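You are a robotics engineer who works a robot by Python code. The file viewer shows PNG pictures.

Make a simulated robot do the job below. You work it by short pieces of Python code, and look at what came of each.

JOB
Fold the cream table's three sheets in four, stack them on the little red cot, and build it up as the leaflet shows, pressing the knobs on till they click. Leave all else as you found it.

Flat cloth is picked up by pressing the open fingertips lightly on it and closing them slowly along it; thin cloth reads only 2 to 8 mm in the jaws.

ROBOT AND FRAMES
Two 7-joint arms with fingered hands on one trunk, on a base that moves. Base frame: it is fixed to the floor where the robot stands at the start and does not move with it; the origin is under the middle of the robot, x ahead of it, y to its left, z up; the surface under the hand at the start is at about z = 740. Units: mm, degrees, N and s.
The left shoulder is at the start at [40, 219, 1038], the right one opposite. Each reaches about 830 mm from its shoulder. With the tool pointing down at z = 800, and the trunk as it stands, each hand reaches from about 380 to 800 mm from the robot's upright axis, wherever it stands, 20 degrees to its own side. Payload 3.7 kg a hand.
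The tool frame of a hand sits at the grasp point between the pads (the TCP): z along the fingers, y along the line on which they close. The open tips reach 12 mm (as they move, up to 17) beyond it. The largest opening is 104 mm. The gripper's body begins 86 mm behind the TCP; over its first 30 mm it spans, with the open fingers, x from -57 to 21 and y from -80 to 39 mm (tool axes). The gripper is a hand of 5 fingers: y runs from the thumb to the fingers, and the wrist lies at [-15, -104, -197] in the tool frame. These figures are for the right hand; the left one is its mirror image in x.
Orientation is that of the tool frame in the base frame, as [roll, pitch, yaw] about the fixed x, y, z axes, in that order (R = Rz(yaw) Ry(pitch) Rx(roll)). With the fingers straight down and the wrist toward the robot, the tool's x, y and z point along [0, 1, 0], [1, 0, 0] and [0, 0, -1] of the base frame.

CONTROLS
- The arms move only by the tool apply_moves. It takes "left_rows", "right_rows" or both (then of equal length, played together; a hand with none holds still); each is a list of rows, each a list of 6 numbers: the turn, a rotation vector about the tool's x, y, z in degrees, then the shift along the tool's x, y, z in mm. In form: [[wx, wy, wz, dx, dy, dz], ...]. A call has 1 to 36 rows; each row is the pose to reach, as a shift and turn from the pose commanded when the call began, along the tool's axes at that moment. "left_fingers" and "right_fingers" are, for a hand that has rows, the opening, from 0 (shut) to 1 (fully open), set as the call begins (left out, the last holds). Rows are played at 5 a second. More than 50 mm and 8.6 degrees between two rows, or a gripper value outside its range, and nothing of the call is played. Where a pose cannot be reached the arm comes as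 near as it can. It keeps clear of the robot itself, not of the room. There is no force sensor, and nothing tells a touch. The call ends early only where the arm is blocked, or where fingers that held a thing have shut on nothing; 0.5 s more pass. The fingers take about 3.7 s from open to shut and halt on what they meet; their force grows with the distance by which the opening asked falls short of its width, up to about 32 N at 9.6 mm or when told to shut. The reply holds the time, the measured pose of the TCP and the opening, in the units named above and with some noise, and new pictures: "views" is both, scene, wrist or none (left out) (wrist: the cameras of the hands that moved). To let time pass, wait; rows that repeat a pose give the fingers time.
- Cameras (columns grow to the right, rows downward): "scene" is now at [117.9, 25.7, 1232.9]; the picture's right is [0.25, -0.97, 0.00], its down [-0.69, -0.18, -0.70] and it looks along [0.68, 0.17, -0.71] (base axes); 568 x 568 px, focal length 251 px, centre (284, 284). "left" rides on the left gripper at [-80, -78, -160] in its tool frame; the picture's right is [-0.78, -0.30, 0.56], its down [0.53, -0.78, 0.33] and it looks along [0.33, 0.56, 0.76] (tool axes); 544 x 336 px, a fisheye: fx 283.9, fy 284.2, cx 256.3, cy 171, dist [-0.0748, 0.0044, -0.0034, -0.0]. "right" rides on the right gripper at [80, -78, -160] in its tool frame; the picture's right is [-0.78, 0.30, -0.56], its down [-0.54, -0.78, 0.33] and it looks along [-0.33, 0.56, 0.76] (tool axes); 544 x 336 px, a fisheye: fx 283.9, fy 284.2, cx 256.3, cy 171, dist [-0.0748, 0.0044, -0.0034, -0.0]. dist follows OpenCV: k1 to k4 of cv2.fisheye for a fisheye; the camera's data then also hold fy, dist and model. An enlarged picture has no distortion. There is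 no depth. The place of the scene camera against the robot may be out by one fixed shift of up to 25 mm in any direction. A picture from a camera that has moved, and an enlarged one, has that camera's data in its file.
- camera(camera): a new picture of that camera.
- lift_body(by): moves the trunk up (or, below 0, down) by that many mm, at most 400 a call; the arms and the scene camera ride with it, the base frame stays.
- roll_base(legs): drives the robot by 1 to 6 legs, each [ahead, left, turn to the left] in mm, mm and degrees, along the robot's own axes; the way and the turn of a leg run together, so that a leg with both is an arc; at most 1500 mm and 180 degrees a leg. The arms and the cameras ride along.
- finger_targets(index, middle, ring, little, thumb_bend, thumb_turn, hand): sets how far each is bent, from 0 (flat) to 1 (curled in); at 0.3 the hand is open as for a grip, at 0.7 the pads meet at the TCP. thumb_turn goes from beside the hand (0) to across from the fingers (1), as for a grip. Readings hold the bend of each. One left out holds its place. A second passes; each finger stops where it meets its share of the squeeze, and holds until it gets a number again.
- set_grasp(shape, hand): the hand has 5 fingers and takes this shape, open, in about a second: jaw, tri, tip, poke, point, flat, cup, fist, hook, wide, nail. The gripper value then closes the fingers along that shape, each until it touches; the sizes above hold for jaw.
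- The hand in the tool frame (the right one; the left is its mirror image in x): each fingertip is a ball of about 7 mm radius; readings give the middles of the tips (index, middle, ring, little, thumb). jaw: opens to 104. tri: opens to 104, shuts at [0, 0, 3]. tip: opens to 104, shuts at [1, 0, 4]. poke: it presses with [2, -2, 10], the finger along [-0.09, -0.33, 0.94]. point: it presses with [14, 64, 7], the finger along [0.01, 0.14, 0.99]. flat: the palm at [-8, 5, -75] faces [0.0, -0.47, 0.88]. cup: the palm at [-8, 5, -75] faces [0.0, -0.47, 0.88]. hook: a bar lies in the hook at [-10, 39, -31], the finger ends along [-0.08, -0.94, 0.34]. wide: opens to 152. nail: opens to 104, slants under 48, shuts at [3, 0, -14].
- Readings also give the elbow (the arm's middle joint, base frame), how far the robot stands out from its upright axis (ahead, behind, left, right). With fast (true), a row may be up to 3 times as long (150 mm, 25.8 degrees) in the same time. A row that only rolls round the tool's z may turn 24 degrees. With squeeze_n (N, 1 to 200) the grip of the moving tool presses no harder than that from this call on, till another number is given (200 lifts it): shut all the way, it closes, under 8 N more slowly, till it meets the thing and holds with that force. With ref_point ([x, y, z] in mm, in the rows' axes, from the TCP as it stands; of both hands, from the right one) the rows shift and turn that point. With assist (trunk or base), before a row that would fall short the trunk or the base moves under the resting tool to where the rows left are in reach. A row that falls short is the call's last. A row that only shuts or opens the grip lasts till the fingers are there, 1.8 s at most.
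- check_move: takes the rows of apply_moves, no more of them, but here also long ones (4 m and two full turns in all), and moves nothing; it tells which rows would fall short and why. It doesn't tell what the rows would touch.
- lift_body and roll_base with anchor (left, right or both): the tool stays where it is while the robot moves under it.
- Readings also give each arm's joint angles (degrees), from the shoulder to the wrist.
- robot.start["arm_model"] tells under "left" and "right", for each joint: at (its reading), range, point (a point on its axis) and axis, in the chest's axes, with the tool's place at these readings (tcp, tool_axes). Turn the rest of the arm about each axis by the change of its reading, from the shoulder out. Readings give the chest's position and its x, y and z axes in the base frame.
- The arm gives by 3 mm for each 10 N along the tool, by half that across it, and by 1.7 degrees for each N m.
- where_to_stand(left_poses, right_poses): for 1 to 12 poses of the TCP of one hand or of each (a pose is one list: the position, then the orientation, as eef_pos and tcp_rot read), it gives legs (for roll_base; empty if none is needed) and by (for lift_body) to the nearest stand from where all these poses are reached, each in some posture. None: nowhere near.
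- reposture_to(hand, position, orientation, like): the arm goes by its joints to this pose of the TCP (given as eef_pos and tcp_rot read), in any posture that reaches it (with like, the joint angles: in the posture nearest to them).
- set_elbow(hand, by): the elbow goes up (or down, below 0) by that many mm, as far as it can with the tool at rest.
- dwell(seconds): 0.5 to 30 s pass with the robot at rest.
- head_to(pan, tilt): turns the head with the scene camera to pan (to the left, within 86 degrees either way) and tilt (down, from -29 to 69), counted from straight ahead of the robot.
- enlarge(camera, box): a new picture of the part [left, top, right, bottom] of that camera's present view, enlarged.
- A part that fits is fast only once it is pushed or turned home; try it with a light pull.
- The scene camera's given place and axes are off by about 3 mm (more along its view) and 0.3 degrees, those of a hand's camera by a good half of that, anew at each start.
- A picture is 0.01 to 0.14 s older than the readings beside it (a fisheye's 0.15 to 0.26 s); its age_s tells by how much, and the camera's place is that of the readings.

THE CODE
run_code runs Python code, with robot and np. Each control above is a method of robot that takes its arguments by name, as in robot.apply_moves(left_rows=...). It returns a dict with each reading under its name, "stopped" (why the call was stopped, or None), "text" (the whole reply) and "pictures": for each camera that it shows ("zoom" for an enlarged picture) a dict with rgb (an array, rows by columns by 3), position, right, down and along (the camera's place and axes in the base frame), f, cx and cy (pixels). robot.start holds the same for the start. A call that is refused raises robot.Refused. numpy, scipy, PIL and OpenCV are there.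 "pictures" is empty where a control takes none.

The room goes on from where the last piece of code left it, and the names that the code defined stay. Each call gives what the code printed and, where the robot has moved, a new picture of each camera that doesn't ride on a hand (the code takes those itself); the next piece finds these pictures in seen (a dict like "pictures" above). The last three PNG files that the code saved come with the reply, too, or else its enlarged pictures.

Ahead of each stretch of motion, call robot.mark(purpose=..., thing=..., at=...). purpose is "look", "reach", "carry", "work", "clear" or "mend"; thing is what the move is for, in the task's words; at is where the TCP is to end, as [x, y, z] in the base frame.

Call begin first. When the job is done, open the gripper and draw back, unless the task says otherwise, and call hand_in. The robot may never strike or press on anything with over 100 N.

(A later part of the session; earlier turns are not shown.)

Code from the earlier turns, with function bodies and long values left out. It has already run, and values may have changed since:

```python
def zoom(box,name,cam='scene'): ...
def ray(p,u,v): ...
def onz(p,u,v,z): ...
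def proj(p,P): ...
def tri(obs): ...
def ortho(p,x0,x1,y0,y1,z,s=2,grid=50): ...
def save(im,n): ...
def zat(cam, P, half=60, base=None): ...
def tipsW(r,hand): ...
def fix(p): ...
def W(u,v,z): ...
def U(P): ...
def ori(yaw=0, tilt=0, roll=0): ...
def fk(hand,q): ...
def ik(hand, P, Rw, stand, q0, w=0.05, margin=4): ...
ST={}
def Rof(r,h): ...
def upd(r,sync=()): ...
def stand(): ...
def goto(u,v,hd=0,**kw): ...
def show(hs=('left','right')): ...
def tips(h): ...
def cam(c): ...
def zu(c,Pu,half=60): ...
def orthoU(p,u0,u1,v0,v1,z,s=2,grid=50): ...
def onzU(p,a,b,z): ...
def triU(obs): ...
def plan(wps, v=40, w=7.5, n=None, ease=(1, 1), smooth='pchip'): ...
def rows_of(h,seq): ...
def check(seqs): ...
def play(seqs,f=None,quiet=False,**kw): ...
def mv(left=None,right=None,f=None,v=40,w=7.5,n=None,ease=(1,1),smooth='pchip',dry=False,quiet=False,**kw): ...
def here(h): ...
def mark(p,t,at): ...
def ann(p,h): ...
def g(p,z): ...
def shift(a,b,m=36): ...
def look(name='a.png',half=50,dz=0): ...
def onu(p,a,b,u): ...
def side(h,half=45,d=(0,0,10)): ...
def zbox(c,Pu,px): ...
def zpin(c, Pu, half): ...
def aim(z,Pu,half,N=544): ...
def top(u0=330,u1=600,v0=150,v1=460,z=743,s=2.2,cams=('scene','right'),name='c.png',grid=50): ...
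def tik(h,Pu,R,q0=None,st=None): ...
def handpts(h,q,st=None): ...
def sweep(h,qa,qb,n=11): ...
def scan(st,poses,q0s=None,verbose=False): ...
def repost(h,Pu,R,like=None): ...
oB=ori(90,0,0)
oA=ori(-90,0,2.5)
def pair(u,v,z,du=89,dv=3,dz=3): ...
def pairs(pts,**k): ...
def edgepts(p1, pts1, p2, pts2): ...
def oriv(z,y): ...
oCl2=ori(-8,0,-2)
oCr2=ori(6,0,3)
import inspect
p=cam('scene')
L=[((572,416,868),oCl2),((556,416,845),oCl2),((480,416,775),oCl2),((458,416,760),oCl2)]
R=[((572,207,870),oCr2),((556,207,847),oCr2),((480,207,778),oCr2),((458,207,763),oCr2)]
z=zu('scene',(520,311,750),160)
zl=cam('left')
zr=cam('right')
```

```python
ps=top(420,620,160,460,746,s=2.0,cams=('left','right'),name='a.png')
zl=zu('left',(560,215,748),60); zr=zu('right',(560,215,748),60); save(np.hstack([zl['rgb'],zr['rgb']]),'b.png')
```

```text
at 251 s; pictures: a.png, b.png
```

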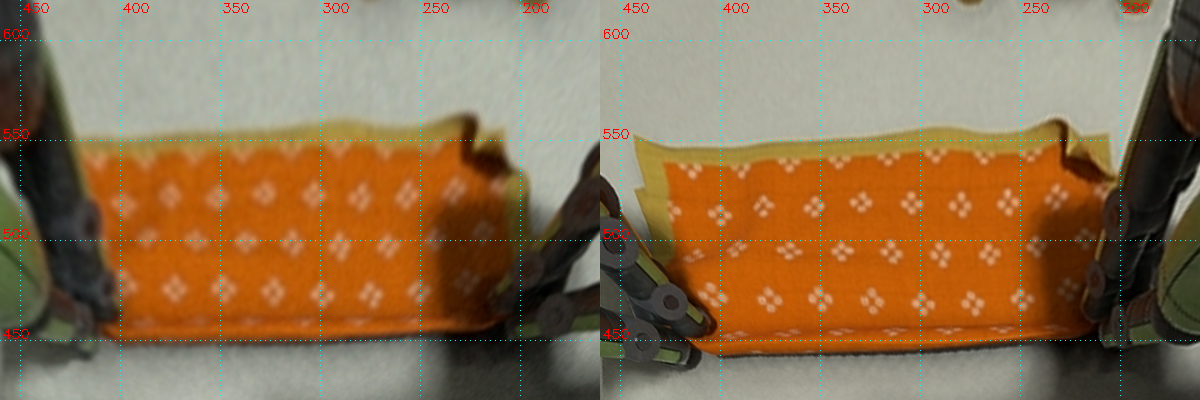

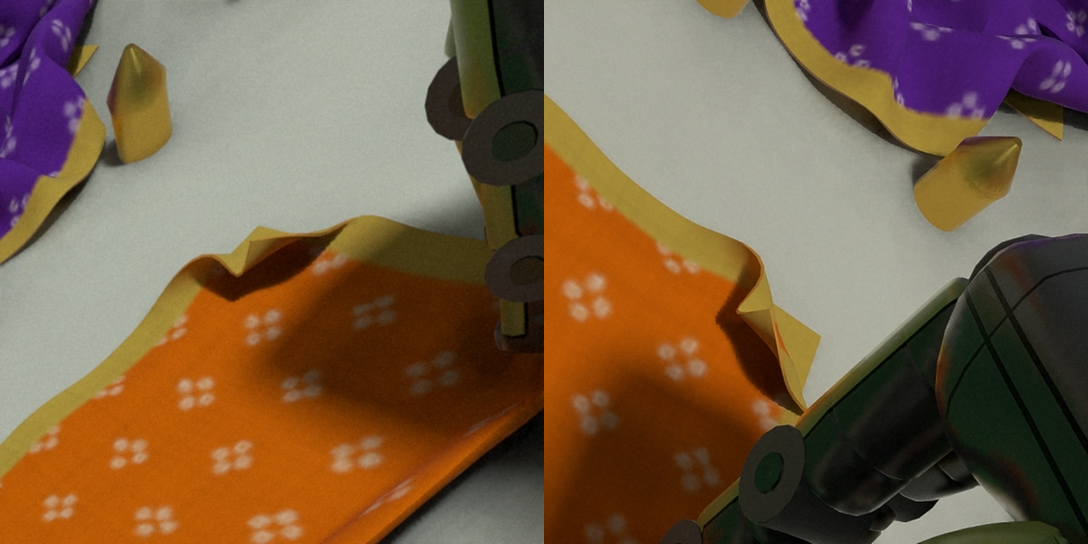

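```python
mark('clear','orange sheet',(458,416,800))
mv([((458,416,760),oCl2)],[((458,207,763),oCr2)],f=22,n=4,quiet=True,squeeze_n=200)
mv([((462,416,800),oCl2)],[((462,207,803),oCr2)],v=20)
ps=top(420,620,160,460,746,s=2.0,cams=('left','right'),name='a.png')
z=zu('scene',(510,330,750),150); save(z['rgb'],'b.png')
```

```text
left tcp [463.1 415.8 800. ] err [ 1.1 -0.2  0. ] 0.5 w 22.3 q [ 66.  66. -73. 139.  47. -75.  67.] elb [245. 721. 982.]
right tcp [462.5 207.1 803. ] err [0.5 0.1 0. ] 0.3 w 23.0 q [  71.   25.  -80.  128.   40. -100.   88.] elb [ 391. -116.  945.]
t 253.8 stopped None chest [  71.5  220.5 1035.5]
at 254 s; pictures: scene, a.png, b.png
```

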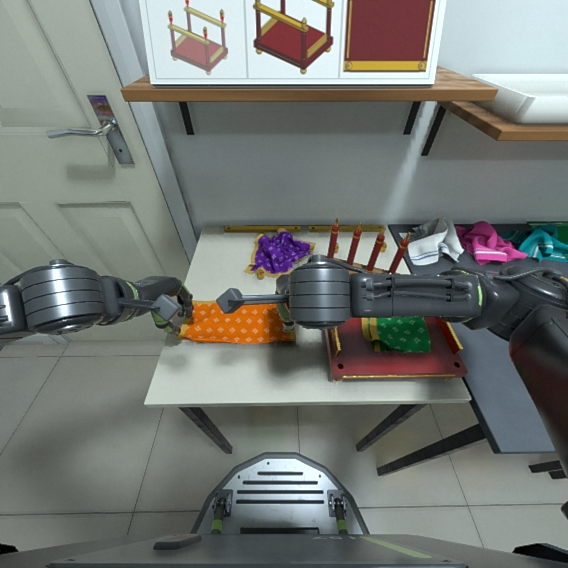

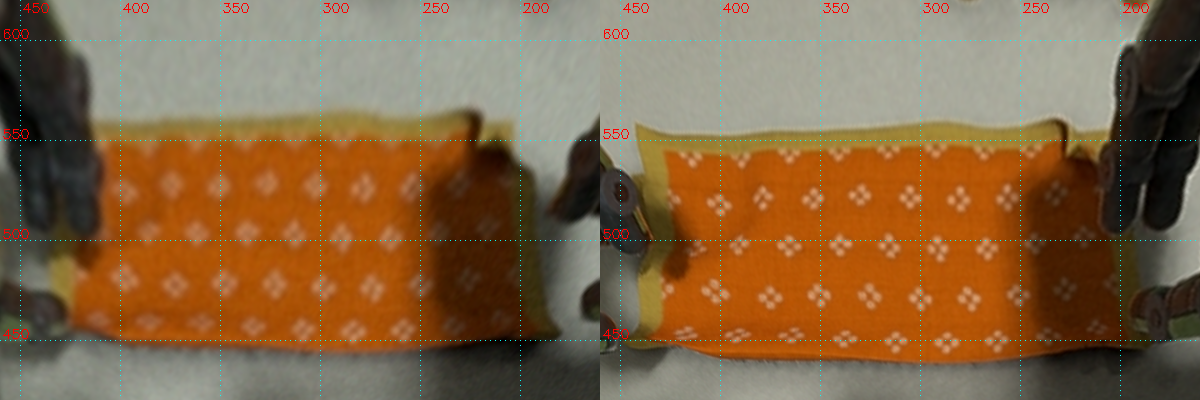

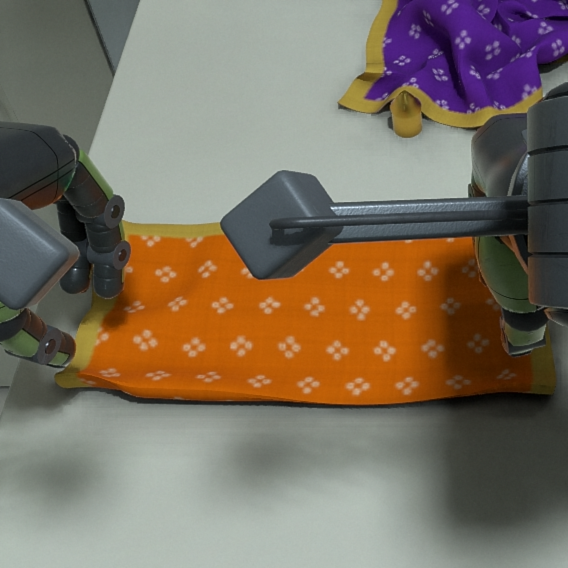

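```python
a=zu('left',(545,212,750),45); b=zu('right',(545,212,750),45); c=zu('right',(510,430,748),70); d=zu('left',(510,430,748),70)
save(np.hstack([a['rgb'],b['rgb']]),'a.png'); save(np.hstack([c['rgb'],d['rgb']]),'b.png'); print(a['rgb'].shape)
```

```text
(544, 544, 3)
at 254 s; pictures: a.png, b.png
```

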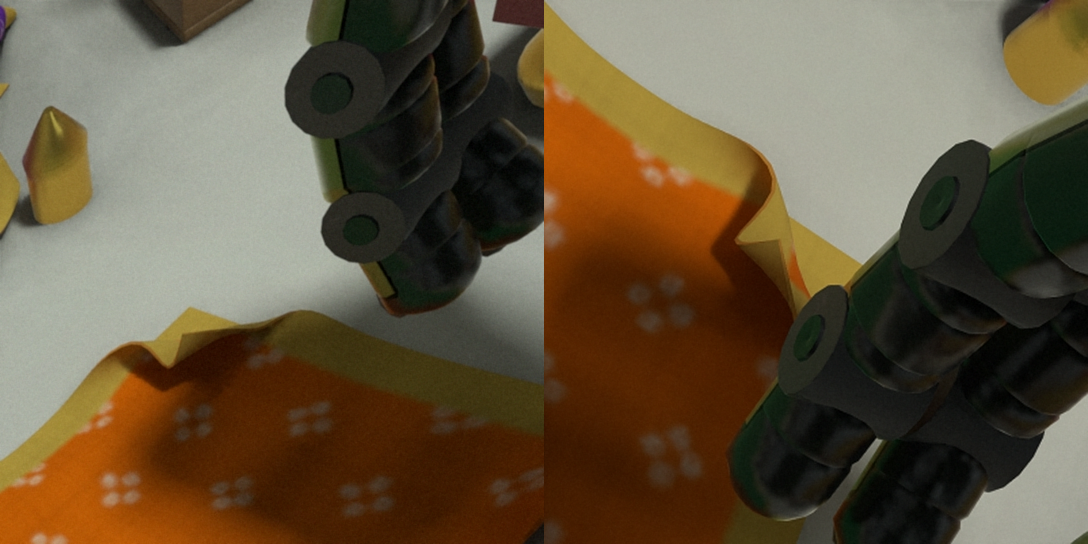

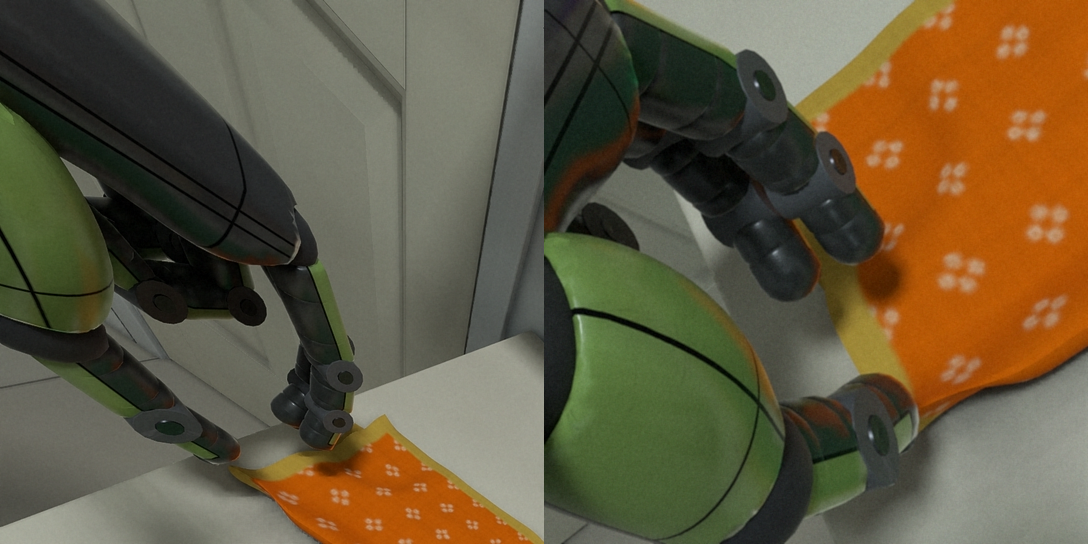

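```python
print(triU([(a,183,335),(b,778-544,241)]))
print(triU([(a,168,366),(b,737-544,240)]))
print(triU([(a,122,345),(b,760-544,150)]))
print(onzU(a,190,307,743), onzU(a,300,313,746))
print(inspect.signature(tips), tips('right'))
print(oA.as_matrix().round(2), oB.as_matrix().round(2))
```

```text
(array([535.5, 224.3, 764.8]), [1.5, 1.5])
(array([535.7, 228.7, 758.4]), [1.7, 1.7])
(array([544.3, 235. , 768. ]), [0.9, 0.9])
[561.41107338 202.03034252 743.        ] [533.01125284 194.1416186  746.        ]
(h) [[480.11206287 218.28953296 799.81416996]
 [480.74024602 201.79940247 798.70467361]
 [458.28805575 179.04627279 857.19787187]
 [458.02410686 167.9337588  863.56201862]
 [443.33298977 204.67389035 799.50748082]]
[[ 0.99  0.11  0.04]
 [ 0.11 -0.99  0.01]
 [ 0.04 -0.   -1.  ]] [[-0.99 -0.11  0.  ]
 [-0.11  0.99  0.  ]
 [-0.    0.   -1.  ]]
at 254 s; pictures: none, as the robot has not moved
```

```python
mark('work','orange sheet: smooth the curled corner',(552,200,761))
mv(right=[((484,226,778),oCr2),((498,226,763),oCr2),((525,214,761.5),oCr2),((553,199,760),oCr2)],v=12)
a=zu('left',(545,212,750),45); b=zu('right',(545,212,750),45)
save(np.hstack([a['rgb'],b['rgb']]),'a.png')
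```

```text
right tcp [553.6 198.5 760.1] err [ 0.6 -0.5  0.1] 0.2 w 23.0 q [ 70.  26. -82. 109.  37. -83.  76.] elb [ 385. -123.  938.]
t 256.7 stopped None chest [  71.8  220.5 1035.8]
at 257 s; pictures: scene, a.png
```

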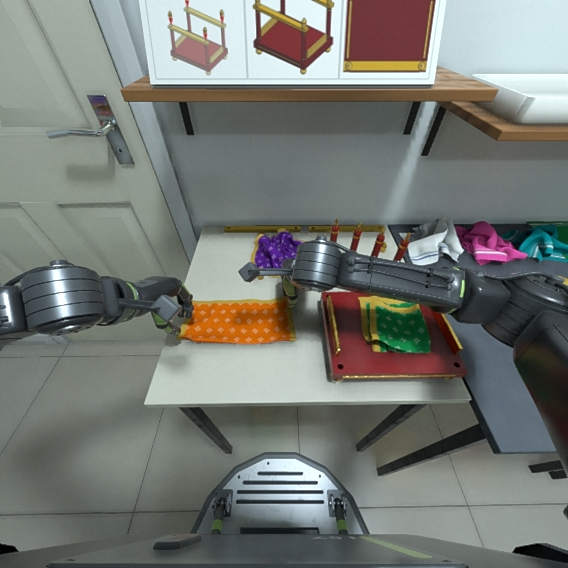

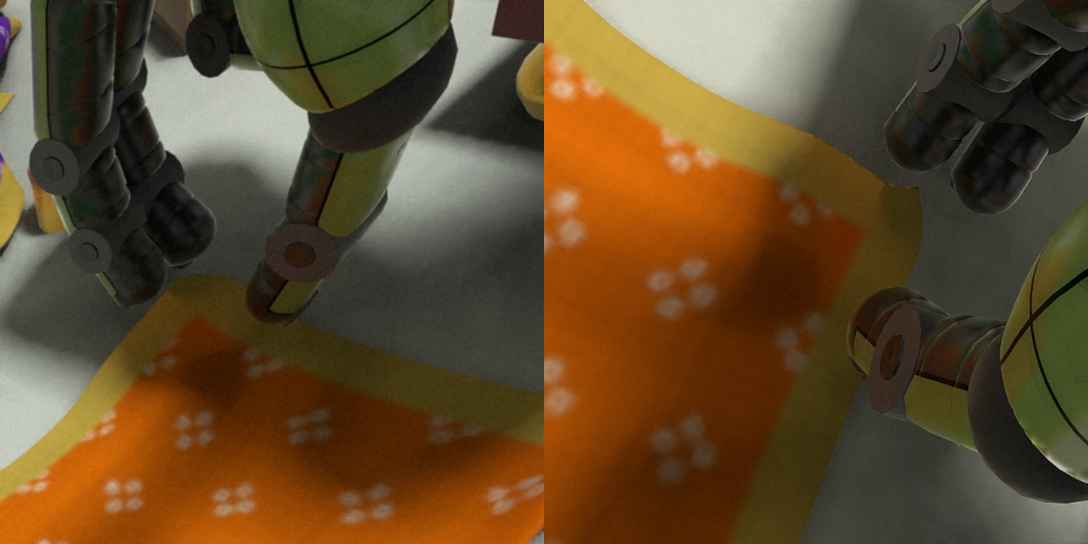

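```python
mark('reach','orange sheet: middle of the strip',(450,314,785))
L=[((460,405,806),ori(-20,0,0)),((453,360,805),ori(-65,0,2)),((450,314,785),oA)]
R=[((552,205,790),ori(18,0,2)),((542,262,805),ori(65,0,0)),((535,317,788),oB)]
print(mv(L,R,dry=True)['text'])
mv(L,R,f=46)
ps=top(420,600,170,460,746,s=2.0,cams=('left','right'),name='a.png')
z=zu('scene',(510,314,750),150); save(z['rgb'],'b.png')
```

```text
14 rows
every row is in reach
left fingertips at the last pose, as now bent (base frame): [[405.0, 345.0, 780.0], [423.0, 346.0, 781.0], [433.0, 373.0, 840.0], [443.0, 375.0, 848.0], [409.0, 382.0, 781.0]]
right fingertips at the last pose, as now bent (base frame): [[485.0, 393.0, 784.0], [501.0, 395.0, 784.0], [521.0, 372.0, 843.0], [532.0, 372.0, 850.0], [498.0, 357.0, 785.0]]
every row is in reach
left fingertips at the last pose, as now bent (base frame): [[405.0, 345.0, 780.0], [423.0, 346.0, 781.0], [433.0, 373.0, 840.0], [443.0, 375.0, 848.0], [409.0, 382.0, 781.0]]
right fingertips at the last pose, as now bent (base frame): [[485.0, 393.0, 784.0], [501.0, 395.0, 784.0], [521.0, 372.0, 843.0], [532.0, 372.0, 850.0], [498.0, 357.0, 785.0]]
left tcp [450.3 314.7 784.2] err [ 0.3  0.7 -0.8] 0.1 w 44.6 q [ 70.  52. -77. 118.  93. -60. -30.] elb [313. 675. 969.]
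right tcp [535.9 316.9 788.1] err [ 0.9 -0.1  0.1] 0.3 w 45.1 q [ 76.  12. -79.  81.  90. -62. -26.] elb [415. -48. 963.]
t 259.9 stopped None chest [  72.3  220.9 1036.2]
at 260 s; pictures: scene, a.png, b.png
```

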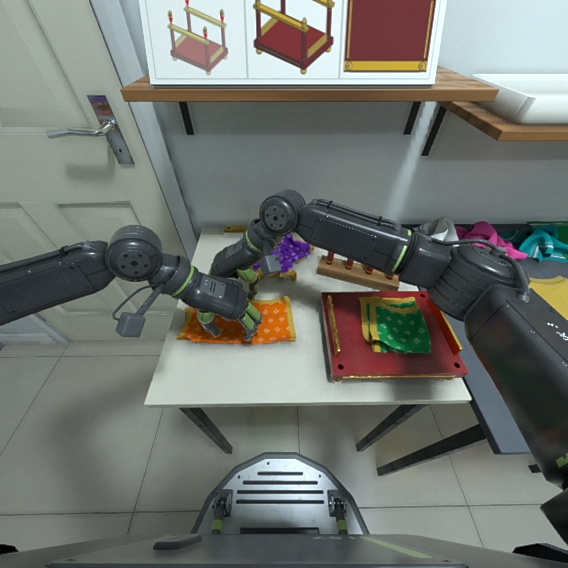

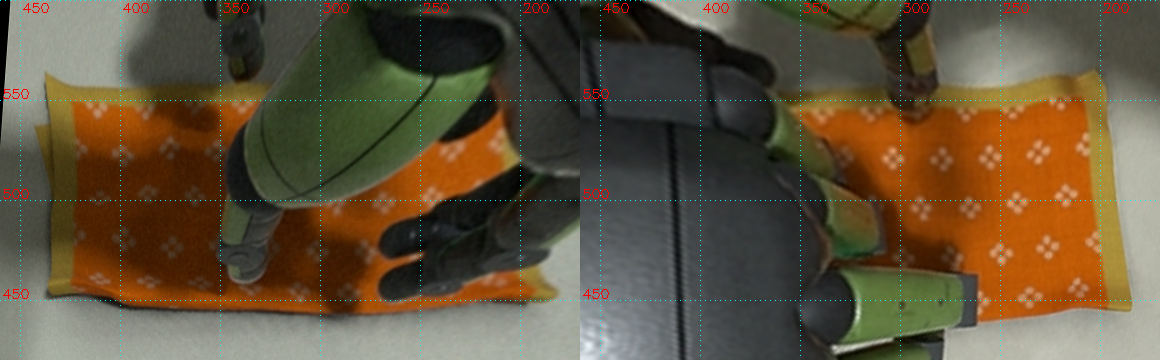

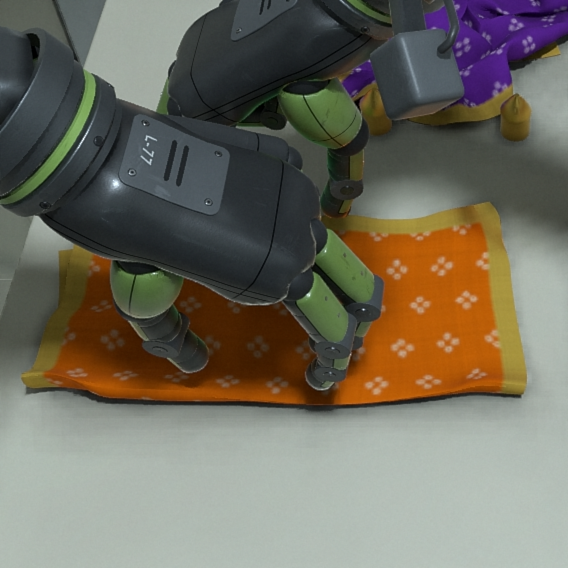

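```python
mark('reach','orange sheet: middle of the strip',(451,311,750))
mv([((451,311,762),oA),((451,311,749.5),oA)],[((536,318,765),oB),((536,318,752.5),oB)],v=14)
mark('work','orange sheet: pinch the fold line',(451,311,750))
mv([((451,311,749.5),oA)],[((536,318,752.5),oB)],f=0,n=9,squeeze_n=9)
look('a.png',60)
z=zu('scene',(500,314,750),150); save(z['rgb'],'b.png')
```

```text
left tcp [451.4 310.2 752.6] err [ 0.4 -0.8  3.1] 0.2 w 45.8 q [ 67.  50. -78. 116.  90. -57. -31.] elb [313. 669. 954.]
right tcp [536.1 317.7 754.7] err [ 0.1 -0.3  2.2] 0.4 w 45.3 q [ 72.  12. -80.  79.  88. -59. -29.] elb [410. -46. 944.]
t 261.2 stopped None chest [  71.   220.7 1036.3]
left tcp [452.9 309.9 752.7] err [ 1.9 -1.1  3.2] 0.2 w 0.0 q [ 67.  50. -78. 116.  90. -57. -31.] elb [313. 669. 954.]
right tcp [535.9 317.6 755.8] err [-0.1 -0.4  3.3] 0.3 w 0.0 q [ 72.  12. -80.  79.  89. -60. -29.] elb [411. -45. 945.]
t 265.3 stopped None chest [  70.9  220.5 1036.1]
at 265 s; pictures: scene, a.png, b.png
```

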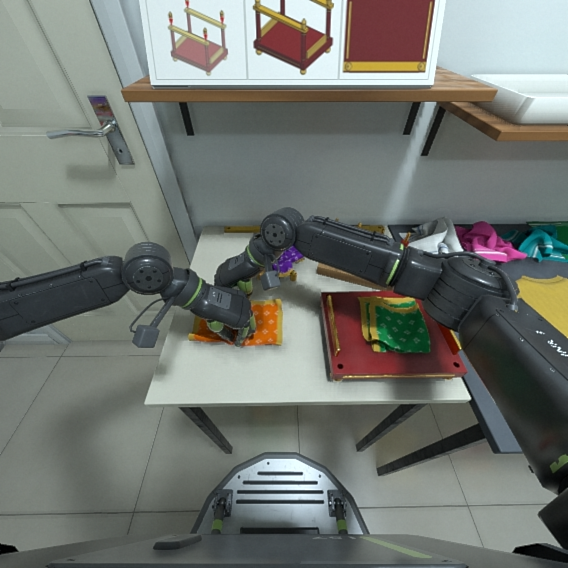

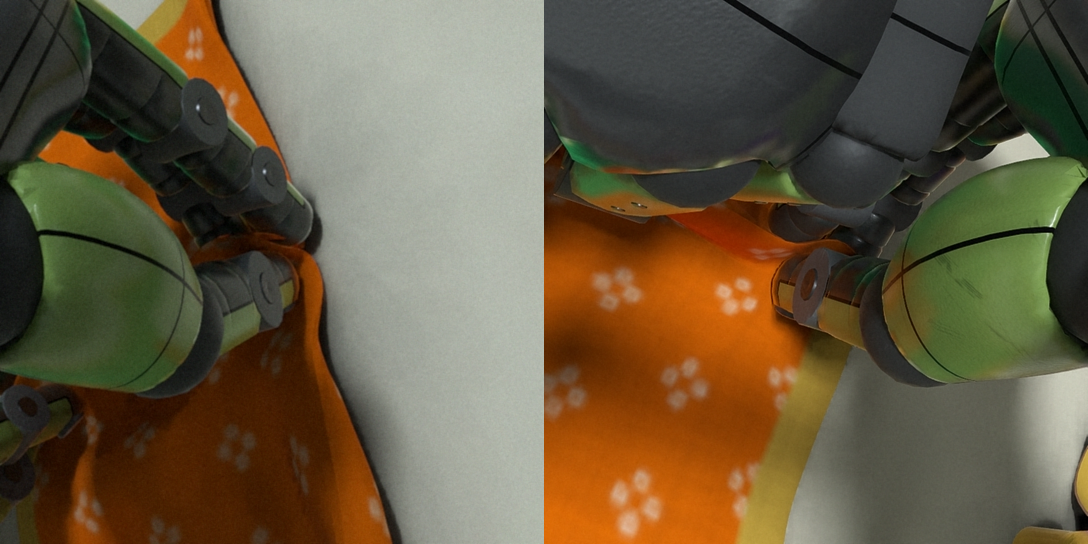

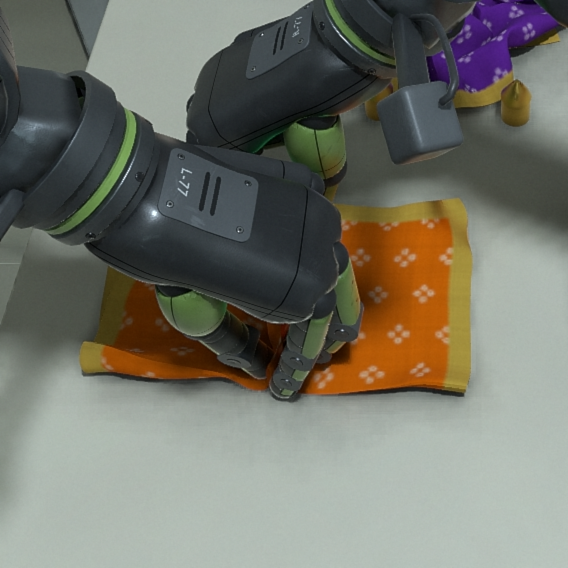

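```python
print(onzU(z,467,392,745),onzU(z,463,200,745),onzU(z,82,372,745),onzU(z,108,268,745))
mark('work','orange sheet: second fold',(451,311,885))
mv([((451,311,775),oA),((451,311,890),oA)],[((536,318,778),oB),((536,316,893),oB)],v=20)
look('a.png',90,-55)
z=zu('scene',(490,314,830),130); save(z['rgb'],'b.png')
```

```text
[438.1905963  216.89725087 745.        ] [560.28542385 219.79294879 745.        ] [449.54693583 411.73504142 745.        ] [513.08154201 413.50033849 745.        ]
left tcp [452.3 311.1 889.6] err [ 1.3  0.1 -0.4] 0.2 w 0.0 q [ 82.  50. -69. 118. 104. -70. -24.] elb [ 329.  669. 1012.]
right tcp [536.  316.1 892.1] err [-0.   0.1 -0.9] 0.4 w 0.0 q [ 86.  11. -74.  81.  97. -70. -22.] elb [ 424.  -44. 1020.]
t 267.6 stopped None chest [  72.4  220.9 1036.6]
at 268 s; pictures: scene, a.png, b.png
```

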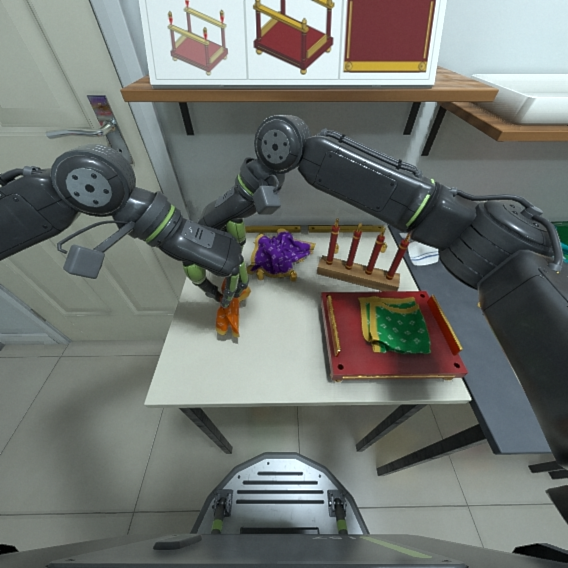

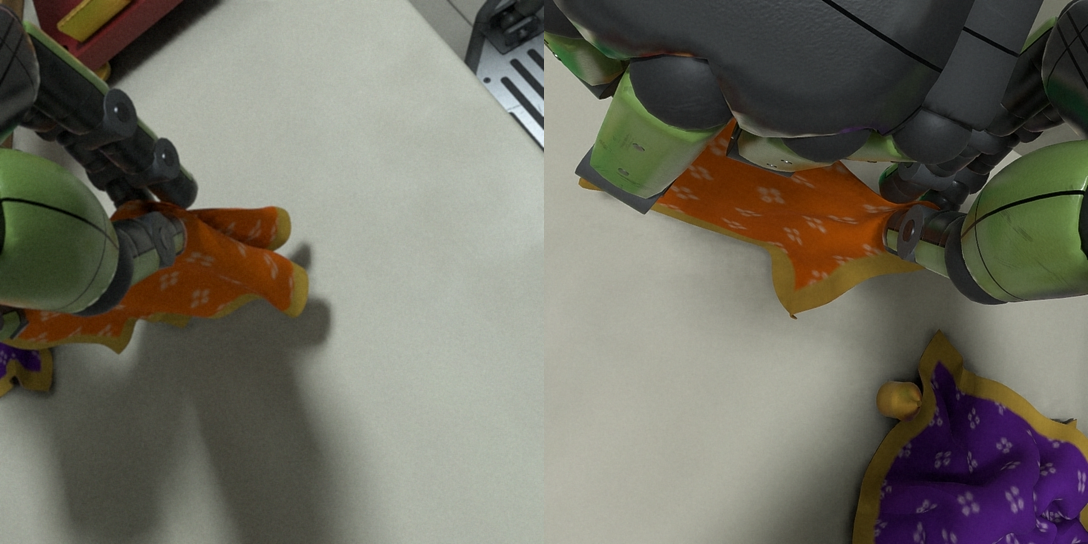

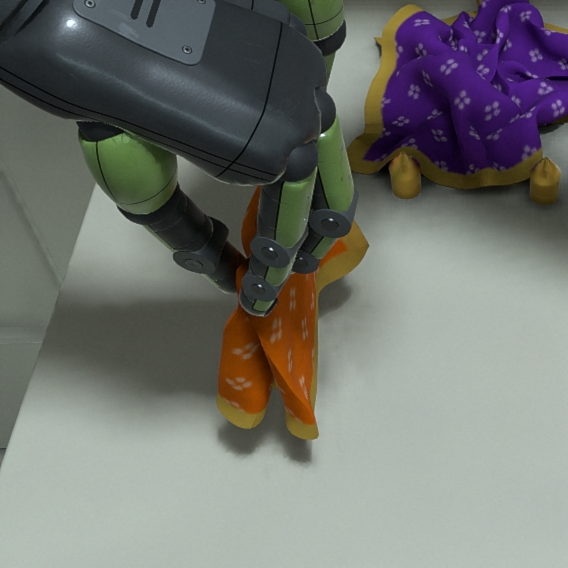

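```python
zl=zu('left',here('left')+[0,0,-55],90); zr=zu('right',here('right')+[0,0,-55],90)
print(triU([(z,240,428),(zl,308,290)]),triU([(z,308,438),(zl,290,228)]))
print(triU([(z,368,245),(zr,794-544,317)]))
zc=zu('scene',(455,10,795),140)
save(orthoU(zc,340,580,-130,150,794,s=3,grid=25),'a.png'); save(zc['rgb'],'b.png')
save(np.vstack([cam('left')['rgb'],cam('right')['rgb']]),'c.png')
```

```text
(array([449.5, 337.5, 774.5]), [2.0, 2.0]) (array([446. , 305.8, 769.8]), [1.3, 1.3])
(array([542. , 282.2, 797.2]), [1.0, 1.0])
at 269 s; pictures: a.png, b.png, c.png
```

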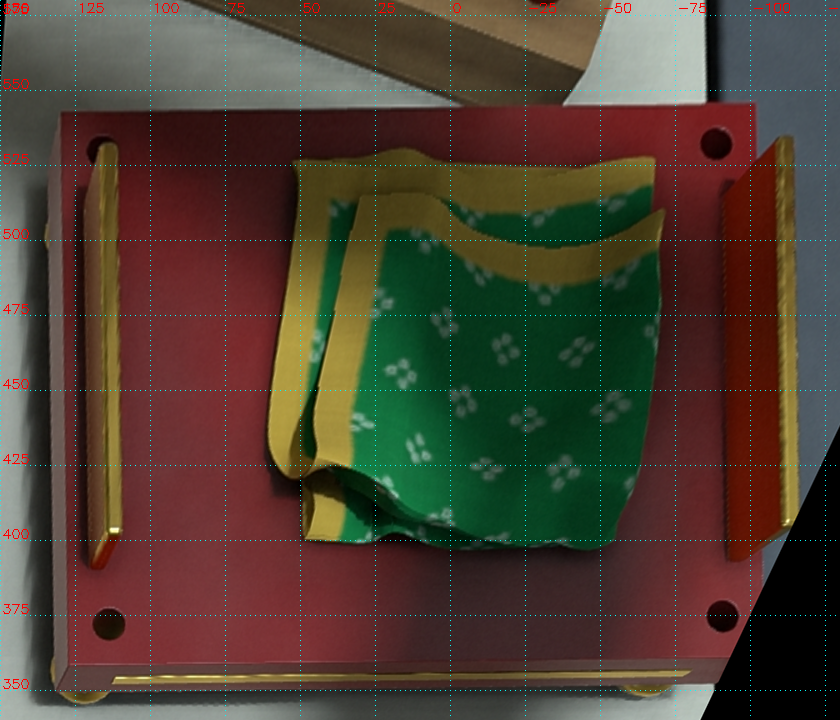

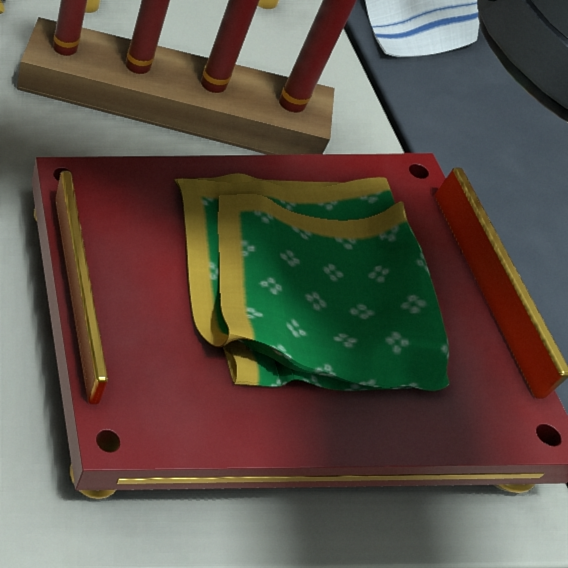

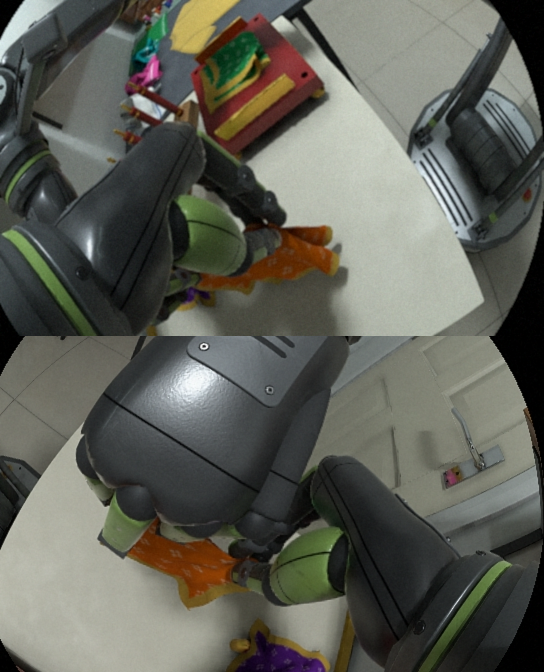

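```python
mark('carry','orange sheet: onto the cot',(410,-68,935))
L,R=pairs([(440,260,925),(420,170,950),(410,30,950),(410,-68,936)],du=85,dv=4,dz=3)
print(mv(L,R,v=32,dry=True)['text'][:200])
L2,R2=pairs([(410,-70,920),(410,44,815)],du=85,dv=4,dz=3)
print(mv(L+L2,R+R2,v=40,dry=True)['text'][:200])
```

```text
15 rows
every row is in reach
left fingertips at the last pose, as now bent (base frame): [[407.0, -23.0, 932.0], [424.0, -24.0, 933.0], [437.0, -14.0, 1003.0], [448.0, -10.0, 1009.0], [416.0, -10.0, 933.0]]
right fingertips at the last pose, as now bent (base frame): [[490.0, -6.0, 935.0], [507.0, -3.0, 935.0], [524.0, -9.0, 1005.0], [537.0, -9.0, 1010.0], [500.0, -17.0, 935.0]]
every row is in reach
left fingertips at the last pose, as now bent (base frame): [[407.0, -23.0, 932.0], [424.0, -24.0, 933.0], [437.0, -14.0, 1003.0], [448.0, -10.0, 1009.0], [416.0, -10.0, 933.0]]

18 rows
every row is in reach
left fingertips at the last pose, as now bent (base frame): [[394.0, 88.0, 811.0], [411.0, 87.0, 811.0], [424.0, 97.0, 882.0], [436.0, 101.0, 888.0], [404.0, 101.0, 812.0]]
right fingertips at the last pose, as now bent (base frame): [[477.0, 105.0, 814.0], [494.0, 108.0, 814.0], [512.0, 102.0, 884.0], [524.0, 103.0, 889.0], [488.0, 94.0, 814.0]]
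every row is in reach
left fingertips at the last pose, as now bent (base frame): [[394.0, 88.0, 811.0], [411.0, 87.0, 811.0], [424.0, 97.0, 882.0], [436.0, 101.0, 888.0], [404.0, 101.0, 812.0]]
right
at 269 s; pictures: scene
```

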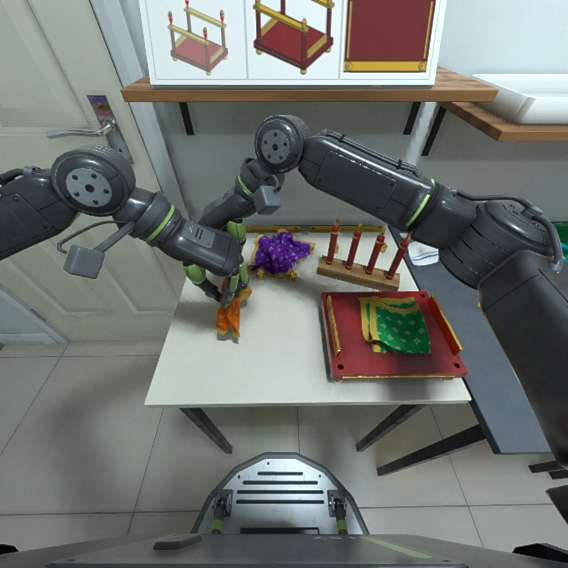

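```python
mv(L,R,v=32)
z=zu('scene',(455,-30,850),140); save(z['rgb'],'b.png')
look('a.png',100,-70)
```

```text
left tcp [410.5 -69.1 936. ] err [ 0.5 -1.1  0. ] 0.3 w 0.0 q [105. -16. -86.  74. 100. -56.   1.] elb [ 400.  330. 1113.]
right tcp [494.4 -65.9 938.7] err [-0.6 -1.9 -0.3] 0.2 w 0.0 q [ 81.  64. -59.  94. 120. -93. -54.] elb [ 263. -278. 1023.]
t 272.2 stopped None chest [  72.   217.  1035.7]
at 273 s; pictures: scene, b.png, a.png
```

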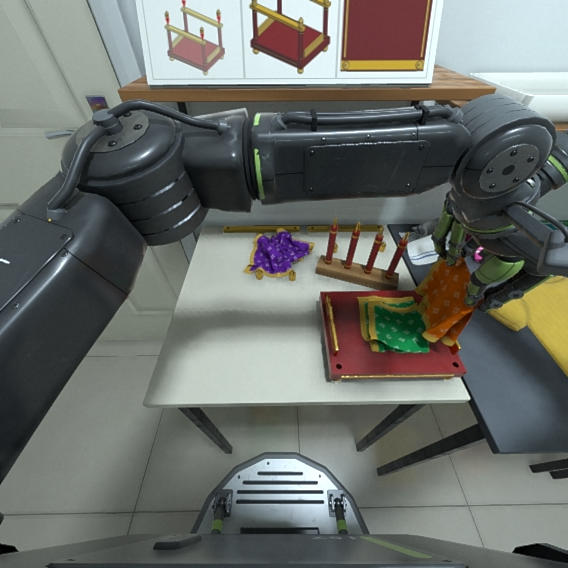

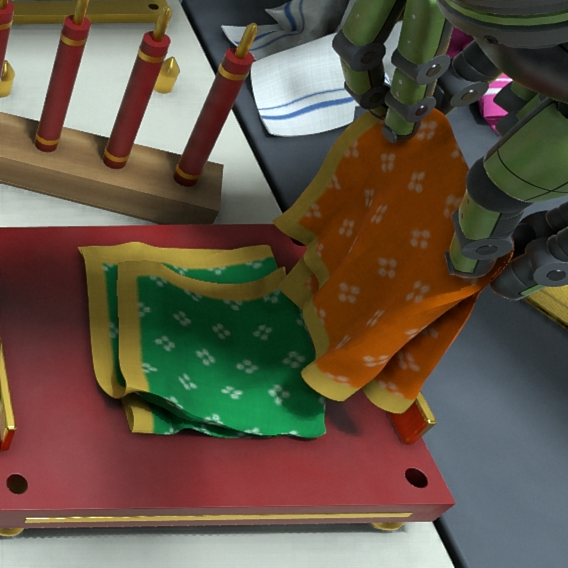

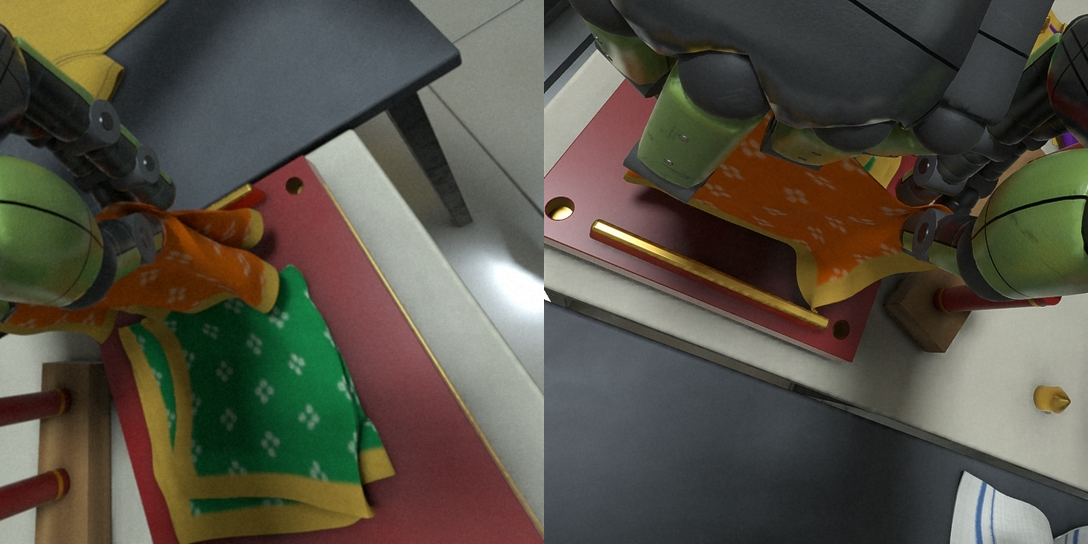

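```python
mark('carry','orange sheet: lay on the green one',(410,44,816))
L,R=pairs([(410,-68,918),(410,-52,895),(410,24,831),(410,44,816)],du=85,dv=4,dz=3)
mv(L,R,v=16)
z=zu('scene',(455,0,800),130); save(z['rgb'],'b.png')
save(np.hstack([zu('left',(455,0,800),110)['rgb'],zu('right',(455,0,800),110)['rgb']]),'a.png')
```

```text
left tcp [411.7  43.1 815.8] err [ 1.7 -0.9 -0.2] 0.3 w 0.0 q [ 92.   4. -96. 101.  82. -47.  10.] elb [ 429.  440. 1048.]
right tcp [495.1  45.7 818.7] err [ 0.1 -2.3 -0.3] 0.3 w 0.0 q [ 69.  56. -66. 105. 106. -72. -46.] elb [ 293. -251.  976.]
t 276.0 stopped None chest [  71.9  218.1 1036.8]
at 276 s; pictures: scene, b.png, a.png
```

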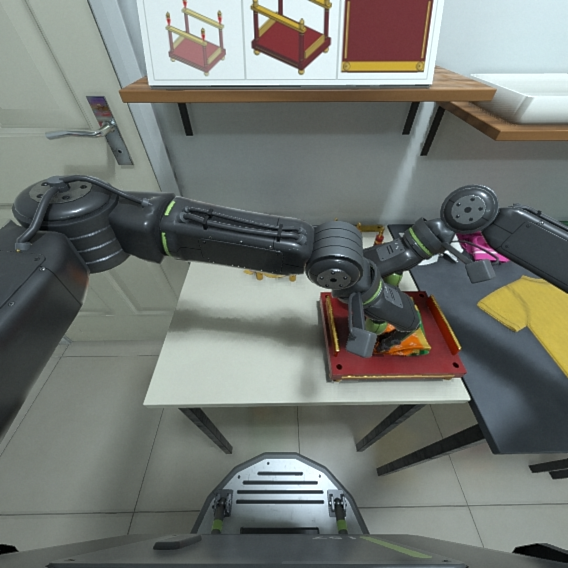

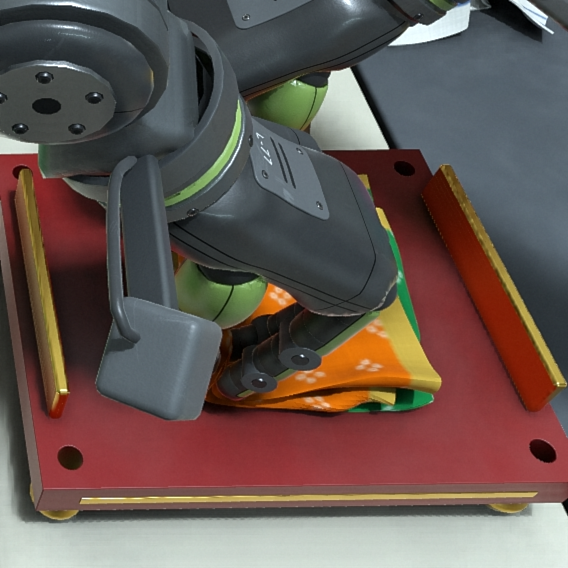

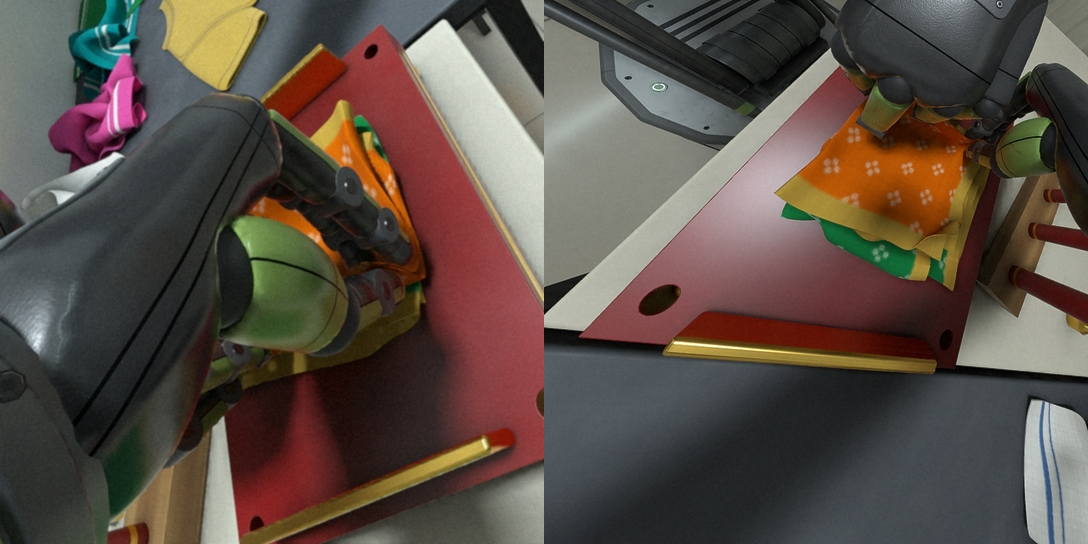

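```python
mark('clear','orange sheet',(410,46,880))
L,R=pairs([(410,44,816)],du=85,dv=4,dz=3)
mv(L,R,f=20,n=4,quiet=True,squeeze_n=200)
L,R=pairs([(410,45,835),(410,60,880)],du=85,dv=4,dz=3)
mv(L,R,v=22)
z=zu('scene',(455,0,800),130); save(z['rgb'],'b.png')
save(np.hstack([zu('left',(455,0,800),110)['rgb'],zu('right',(455,0,800),110)['rgb']]),'a.png')
```

```text
left tcp [410.1  60.1 880.4] err [0.1 0.1 0.4] 0.2 w 21.6 q [ 99.   8. -91. 104.  91. -52.   8.] elb [ 425.  459. 1084.]
right tcp [495.   63.4 883.3] err [-0.  -0.6  0.3] 0.2 w 21.4 q [ 76.  52. -63. 105. 109. -78. -39.] elb [ 313. -241.  996.]
t 280.0 stopped None chest [  72.   218.2 1035.8]
at 280 s; pictures: scene, b.png, a.png
```

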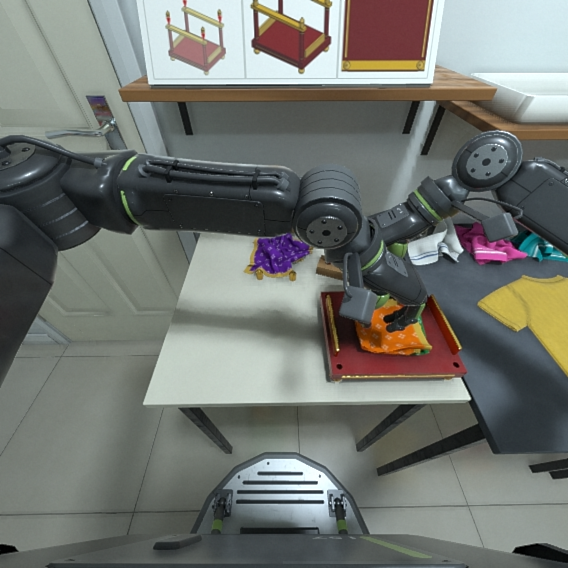

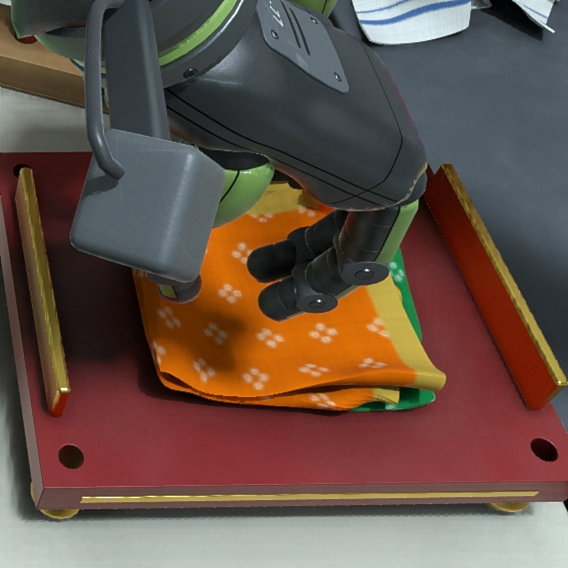

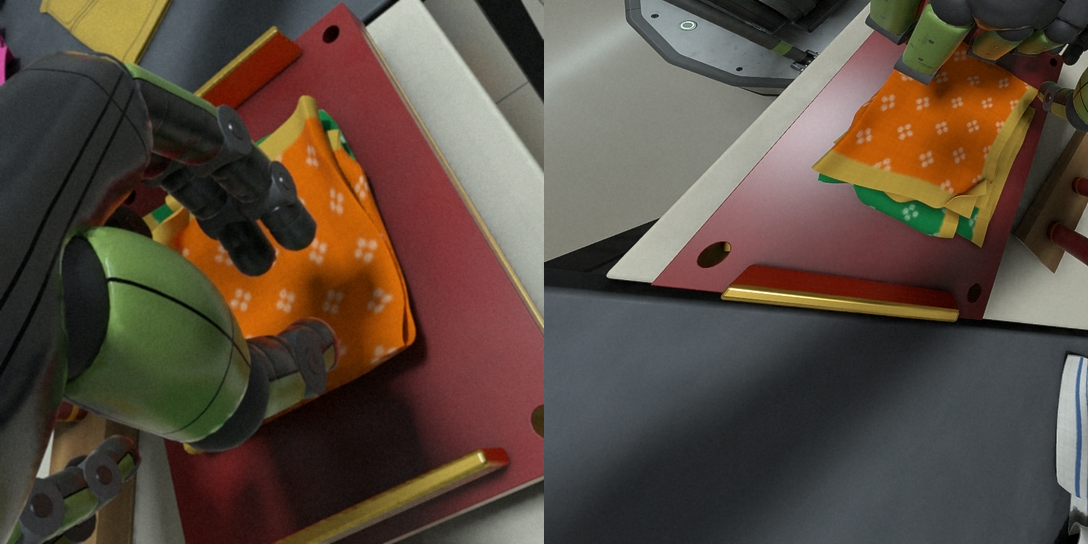

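```python
zp=zu('scene',(735,215,750),125); save(zp['rgb'],'a.png')
save(orthoU(zp,600,870,80,380,748,s=3,grid=25),'b.png')
print(ST)
```

```text
{'stopped': None, 'clock': 280.0, 'left_eef_pos': [400.5, 106.8, 880.4], 'left_tcp_rot': [179.9, -2.6, 6.8], 'left_gripper_width': 21.6, 'left_shape': 'tri', 'left_bend': [0.62, 0.62, 0.95, 0.96, 0.62, 1.0], 'left_fingertips': [[-8.3, 16.7, 4.0], [8.7, 16.9, 3.7], [25.1, -7.4, -56.6], [36.6, -8.1, -61.2], [-0.2, -18.1, 2.9]], 'left_joint angles': [98.7, 7.5, -90.6, 103.5, 91.0, -51.9, 7.9], 'left_elbow': [369.0, 504.9, 1083.9], 'right_eef_pos': [484.4, 119.9, 883.3], 'right_tcp_rot': [-180.0, -0.2, -173.4], 'right_gripper_width': 21.4, 'right_shape': 'tri', 'right_bend': [0.62, 0.62, 0.95, 0.96, 0.61, 1.0], 'right_fingertips': [[8.5, 17.9, 3.8], [-9.3, 16.9, 4.3], [-25.1, -7.7, -55.3], [-37.4, -8.1, -62.2], [0.1, -18.1, 2.4]], 'right_joint angles': [76.4, 52.4, -63.3, 105.0, 109.2, -78.5, -38.9], 'right_elbow': [339.0, -203.2, 996.0], 'trunk travel left (down, up)': [-274.0, 198.0], 'robot x, y, heading': [46.4, 224.9, 6.4], 'stands out': [490.0, 410.0, 290.0, 540.0], 'chest position': [46.4, 225.0, 1035.8], 'chest axes': [[0.9936, 0.1125, -0.0017], [-0.1125, 0.9936, 0.0015], [0.0019, -0.0013, 1.0]], 'head pan, tilt': [0.1, 48.1], 'arm_model': {'left': {'at': [61.05, 63.27, -27.15, 109.18, 66.63, -97.47, 29.51], 'range': [[-66.0, 170.0], [-23.0, 147.0], [-147.0, 147.0], [2.0, 144.0], [-164.0, 164.0], [-115.0, 115.0], [-172.0, 172.0]], 'point': [[38.2, 149.4, 0.8], [38.2, 217.9, 0.9], [75.6, 302.9, -19.6], [178.8, 497.2, -55.9], [248.9, 467.0, 2.0], [371.0, 369.8, 125.7], [404.1, 370.1, 81.7]], 'axis': [[0.0, -1.0, -0.0012], [0.4825, -0.001, 0.8759], [-0.394, -0.8934, 0.216], [0.4759, -0.3993, -0.7836], [-0.6132, 0.488, -0.6211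], [-0.39, -0.8709, -0.2992], [-0.6013, -0.0052, 0.799]], 'slides': [False, False, False, False, False, False, False], 'tcp': [475.4, 355.9, -71.7], 'tool_axes': [[-0.0042, 1.0, 0.0034], [1.0, 0.0042, -0.0006], [-0.0006, 0.0034, -1.0]]}, 'right': {'at': [92.63, 27.13, -65.89, 93.7, -120.08, 97.65, -122.59], 'range': [[-66.0, 170.0], [-23.0, 147.0], [-147.0, 147.0], [2.0, 144.0], [-164.0, 164.0], [-115.0, 115.0], [-172.0, 172.0]], 'point': [[38.2, -151.8, 0.5], [38.2, -220.4, 0.4], [122.8, -263.8, 4.4], [328.1, -348.8, 22.2], [378.0, -278.2, 63.5], [445.3, -111.0, 148.1], [478.6, -110.9, 104.3]], 'axis': [[0.0, -1.0, -0.0012], [0.0476, 0.0012, -0.9989], [0.889, -0.4561, 0.0418], [-0.2295, -0.3646, 0.9024], [0.338, 0.8396, 0.4252], [-0.6748, 0.5311, -0.5124], [0.6052, 0.0009, -0.7961]], 'slides': [False, False, False, False, False, False, False], 'tcp': [550.5, -96.1, -48.7], 'tool_axes': [[-0.0076, 1.0, -0.0047], [1.0, 0.0076, 0.0043], [0.0043, -0.0046, -1.0]]}}, "left joints allow a turn about the tool's z of": [80.0, -120.0], "right joints allow a turn about the tool's z of": [90.0, -140.0], 'stopped in row 4 (right hand)': 'the held thing left the tool; the commanded pose is now the measured one'}
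at 280 s; pictures: a.png, b.png
```

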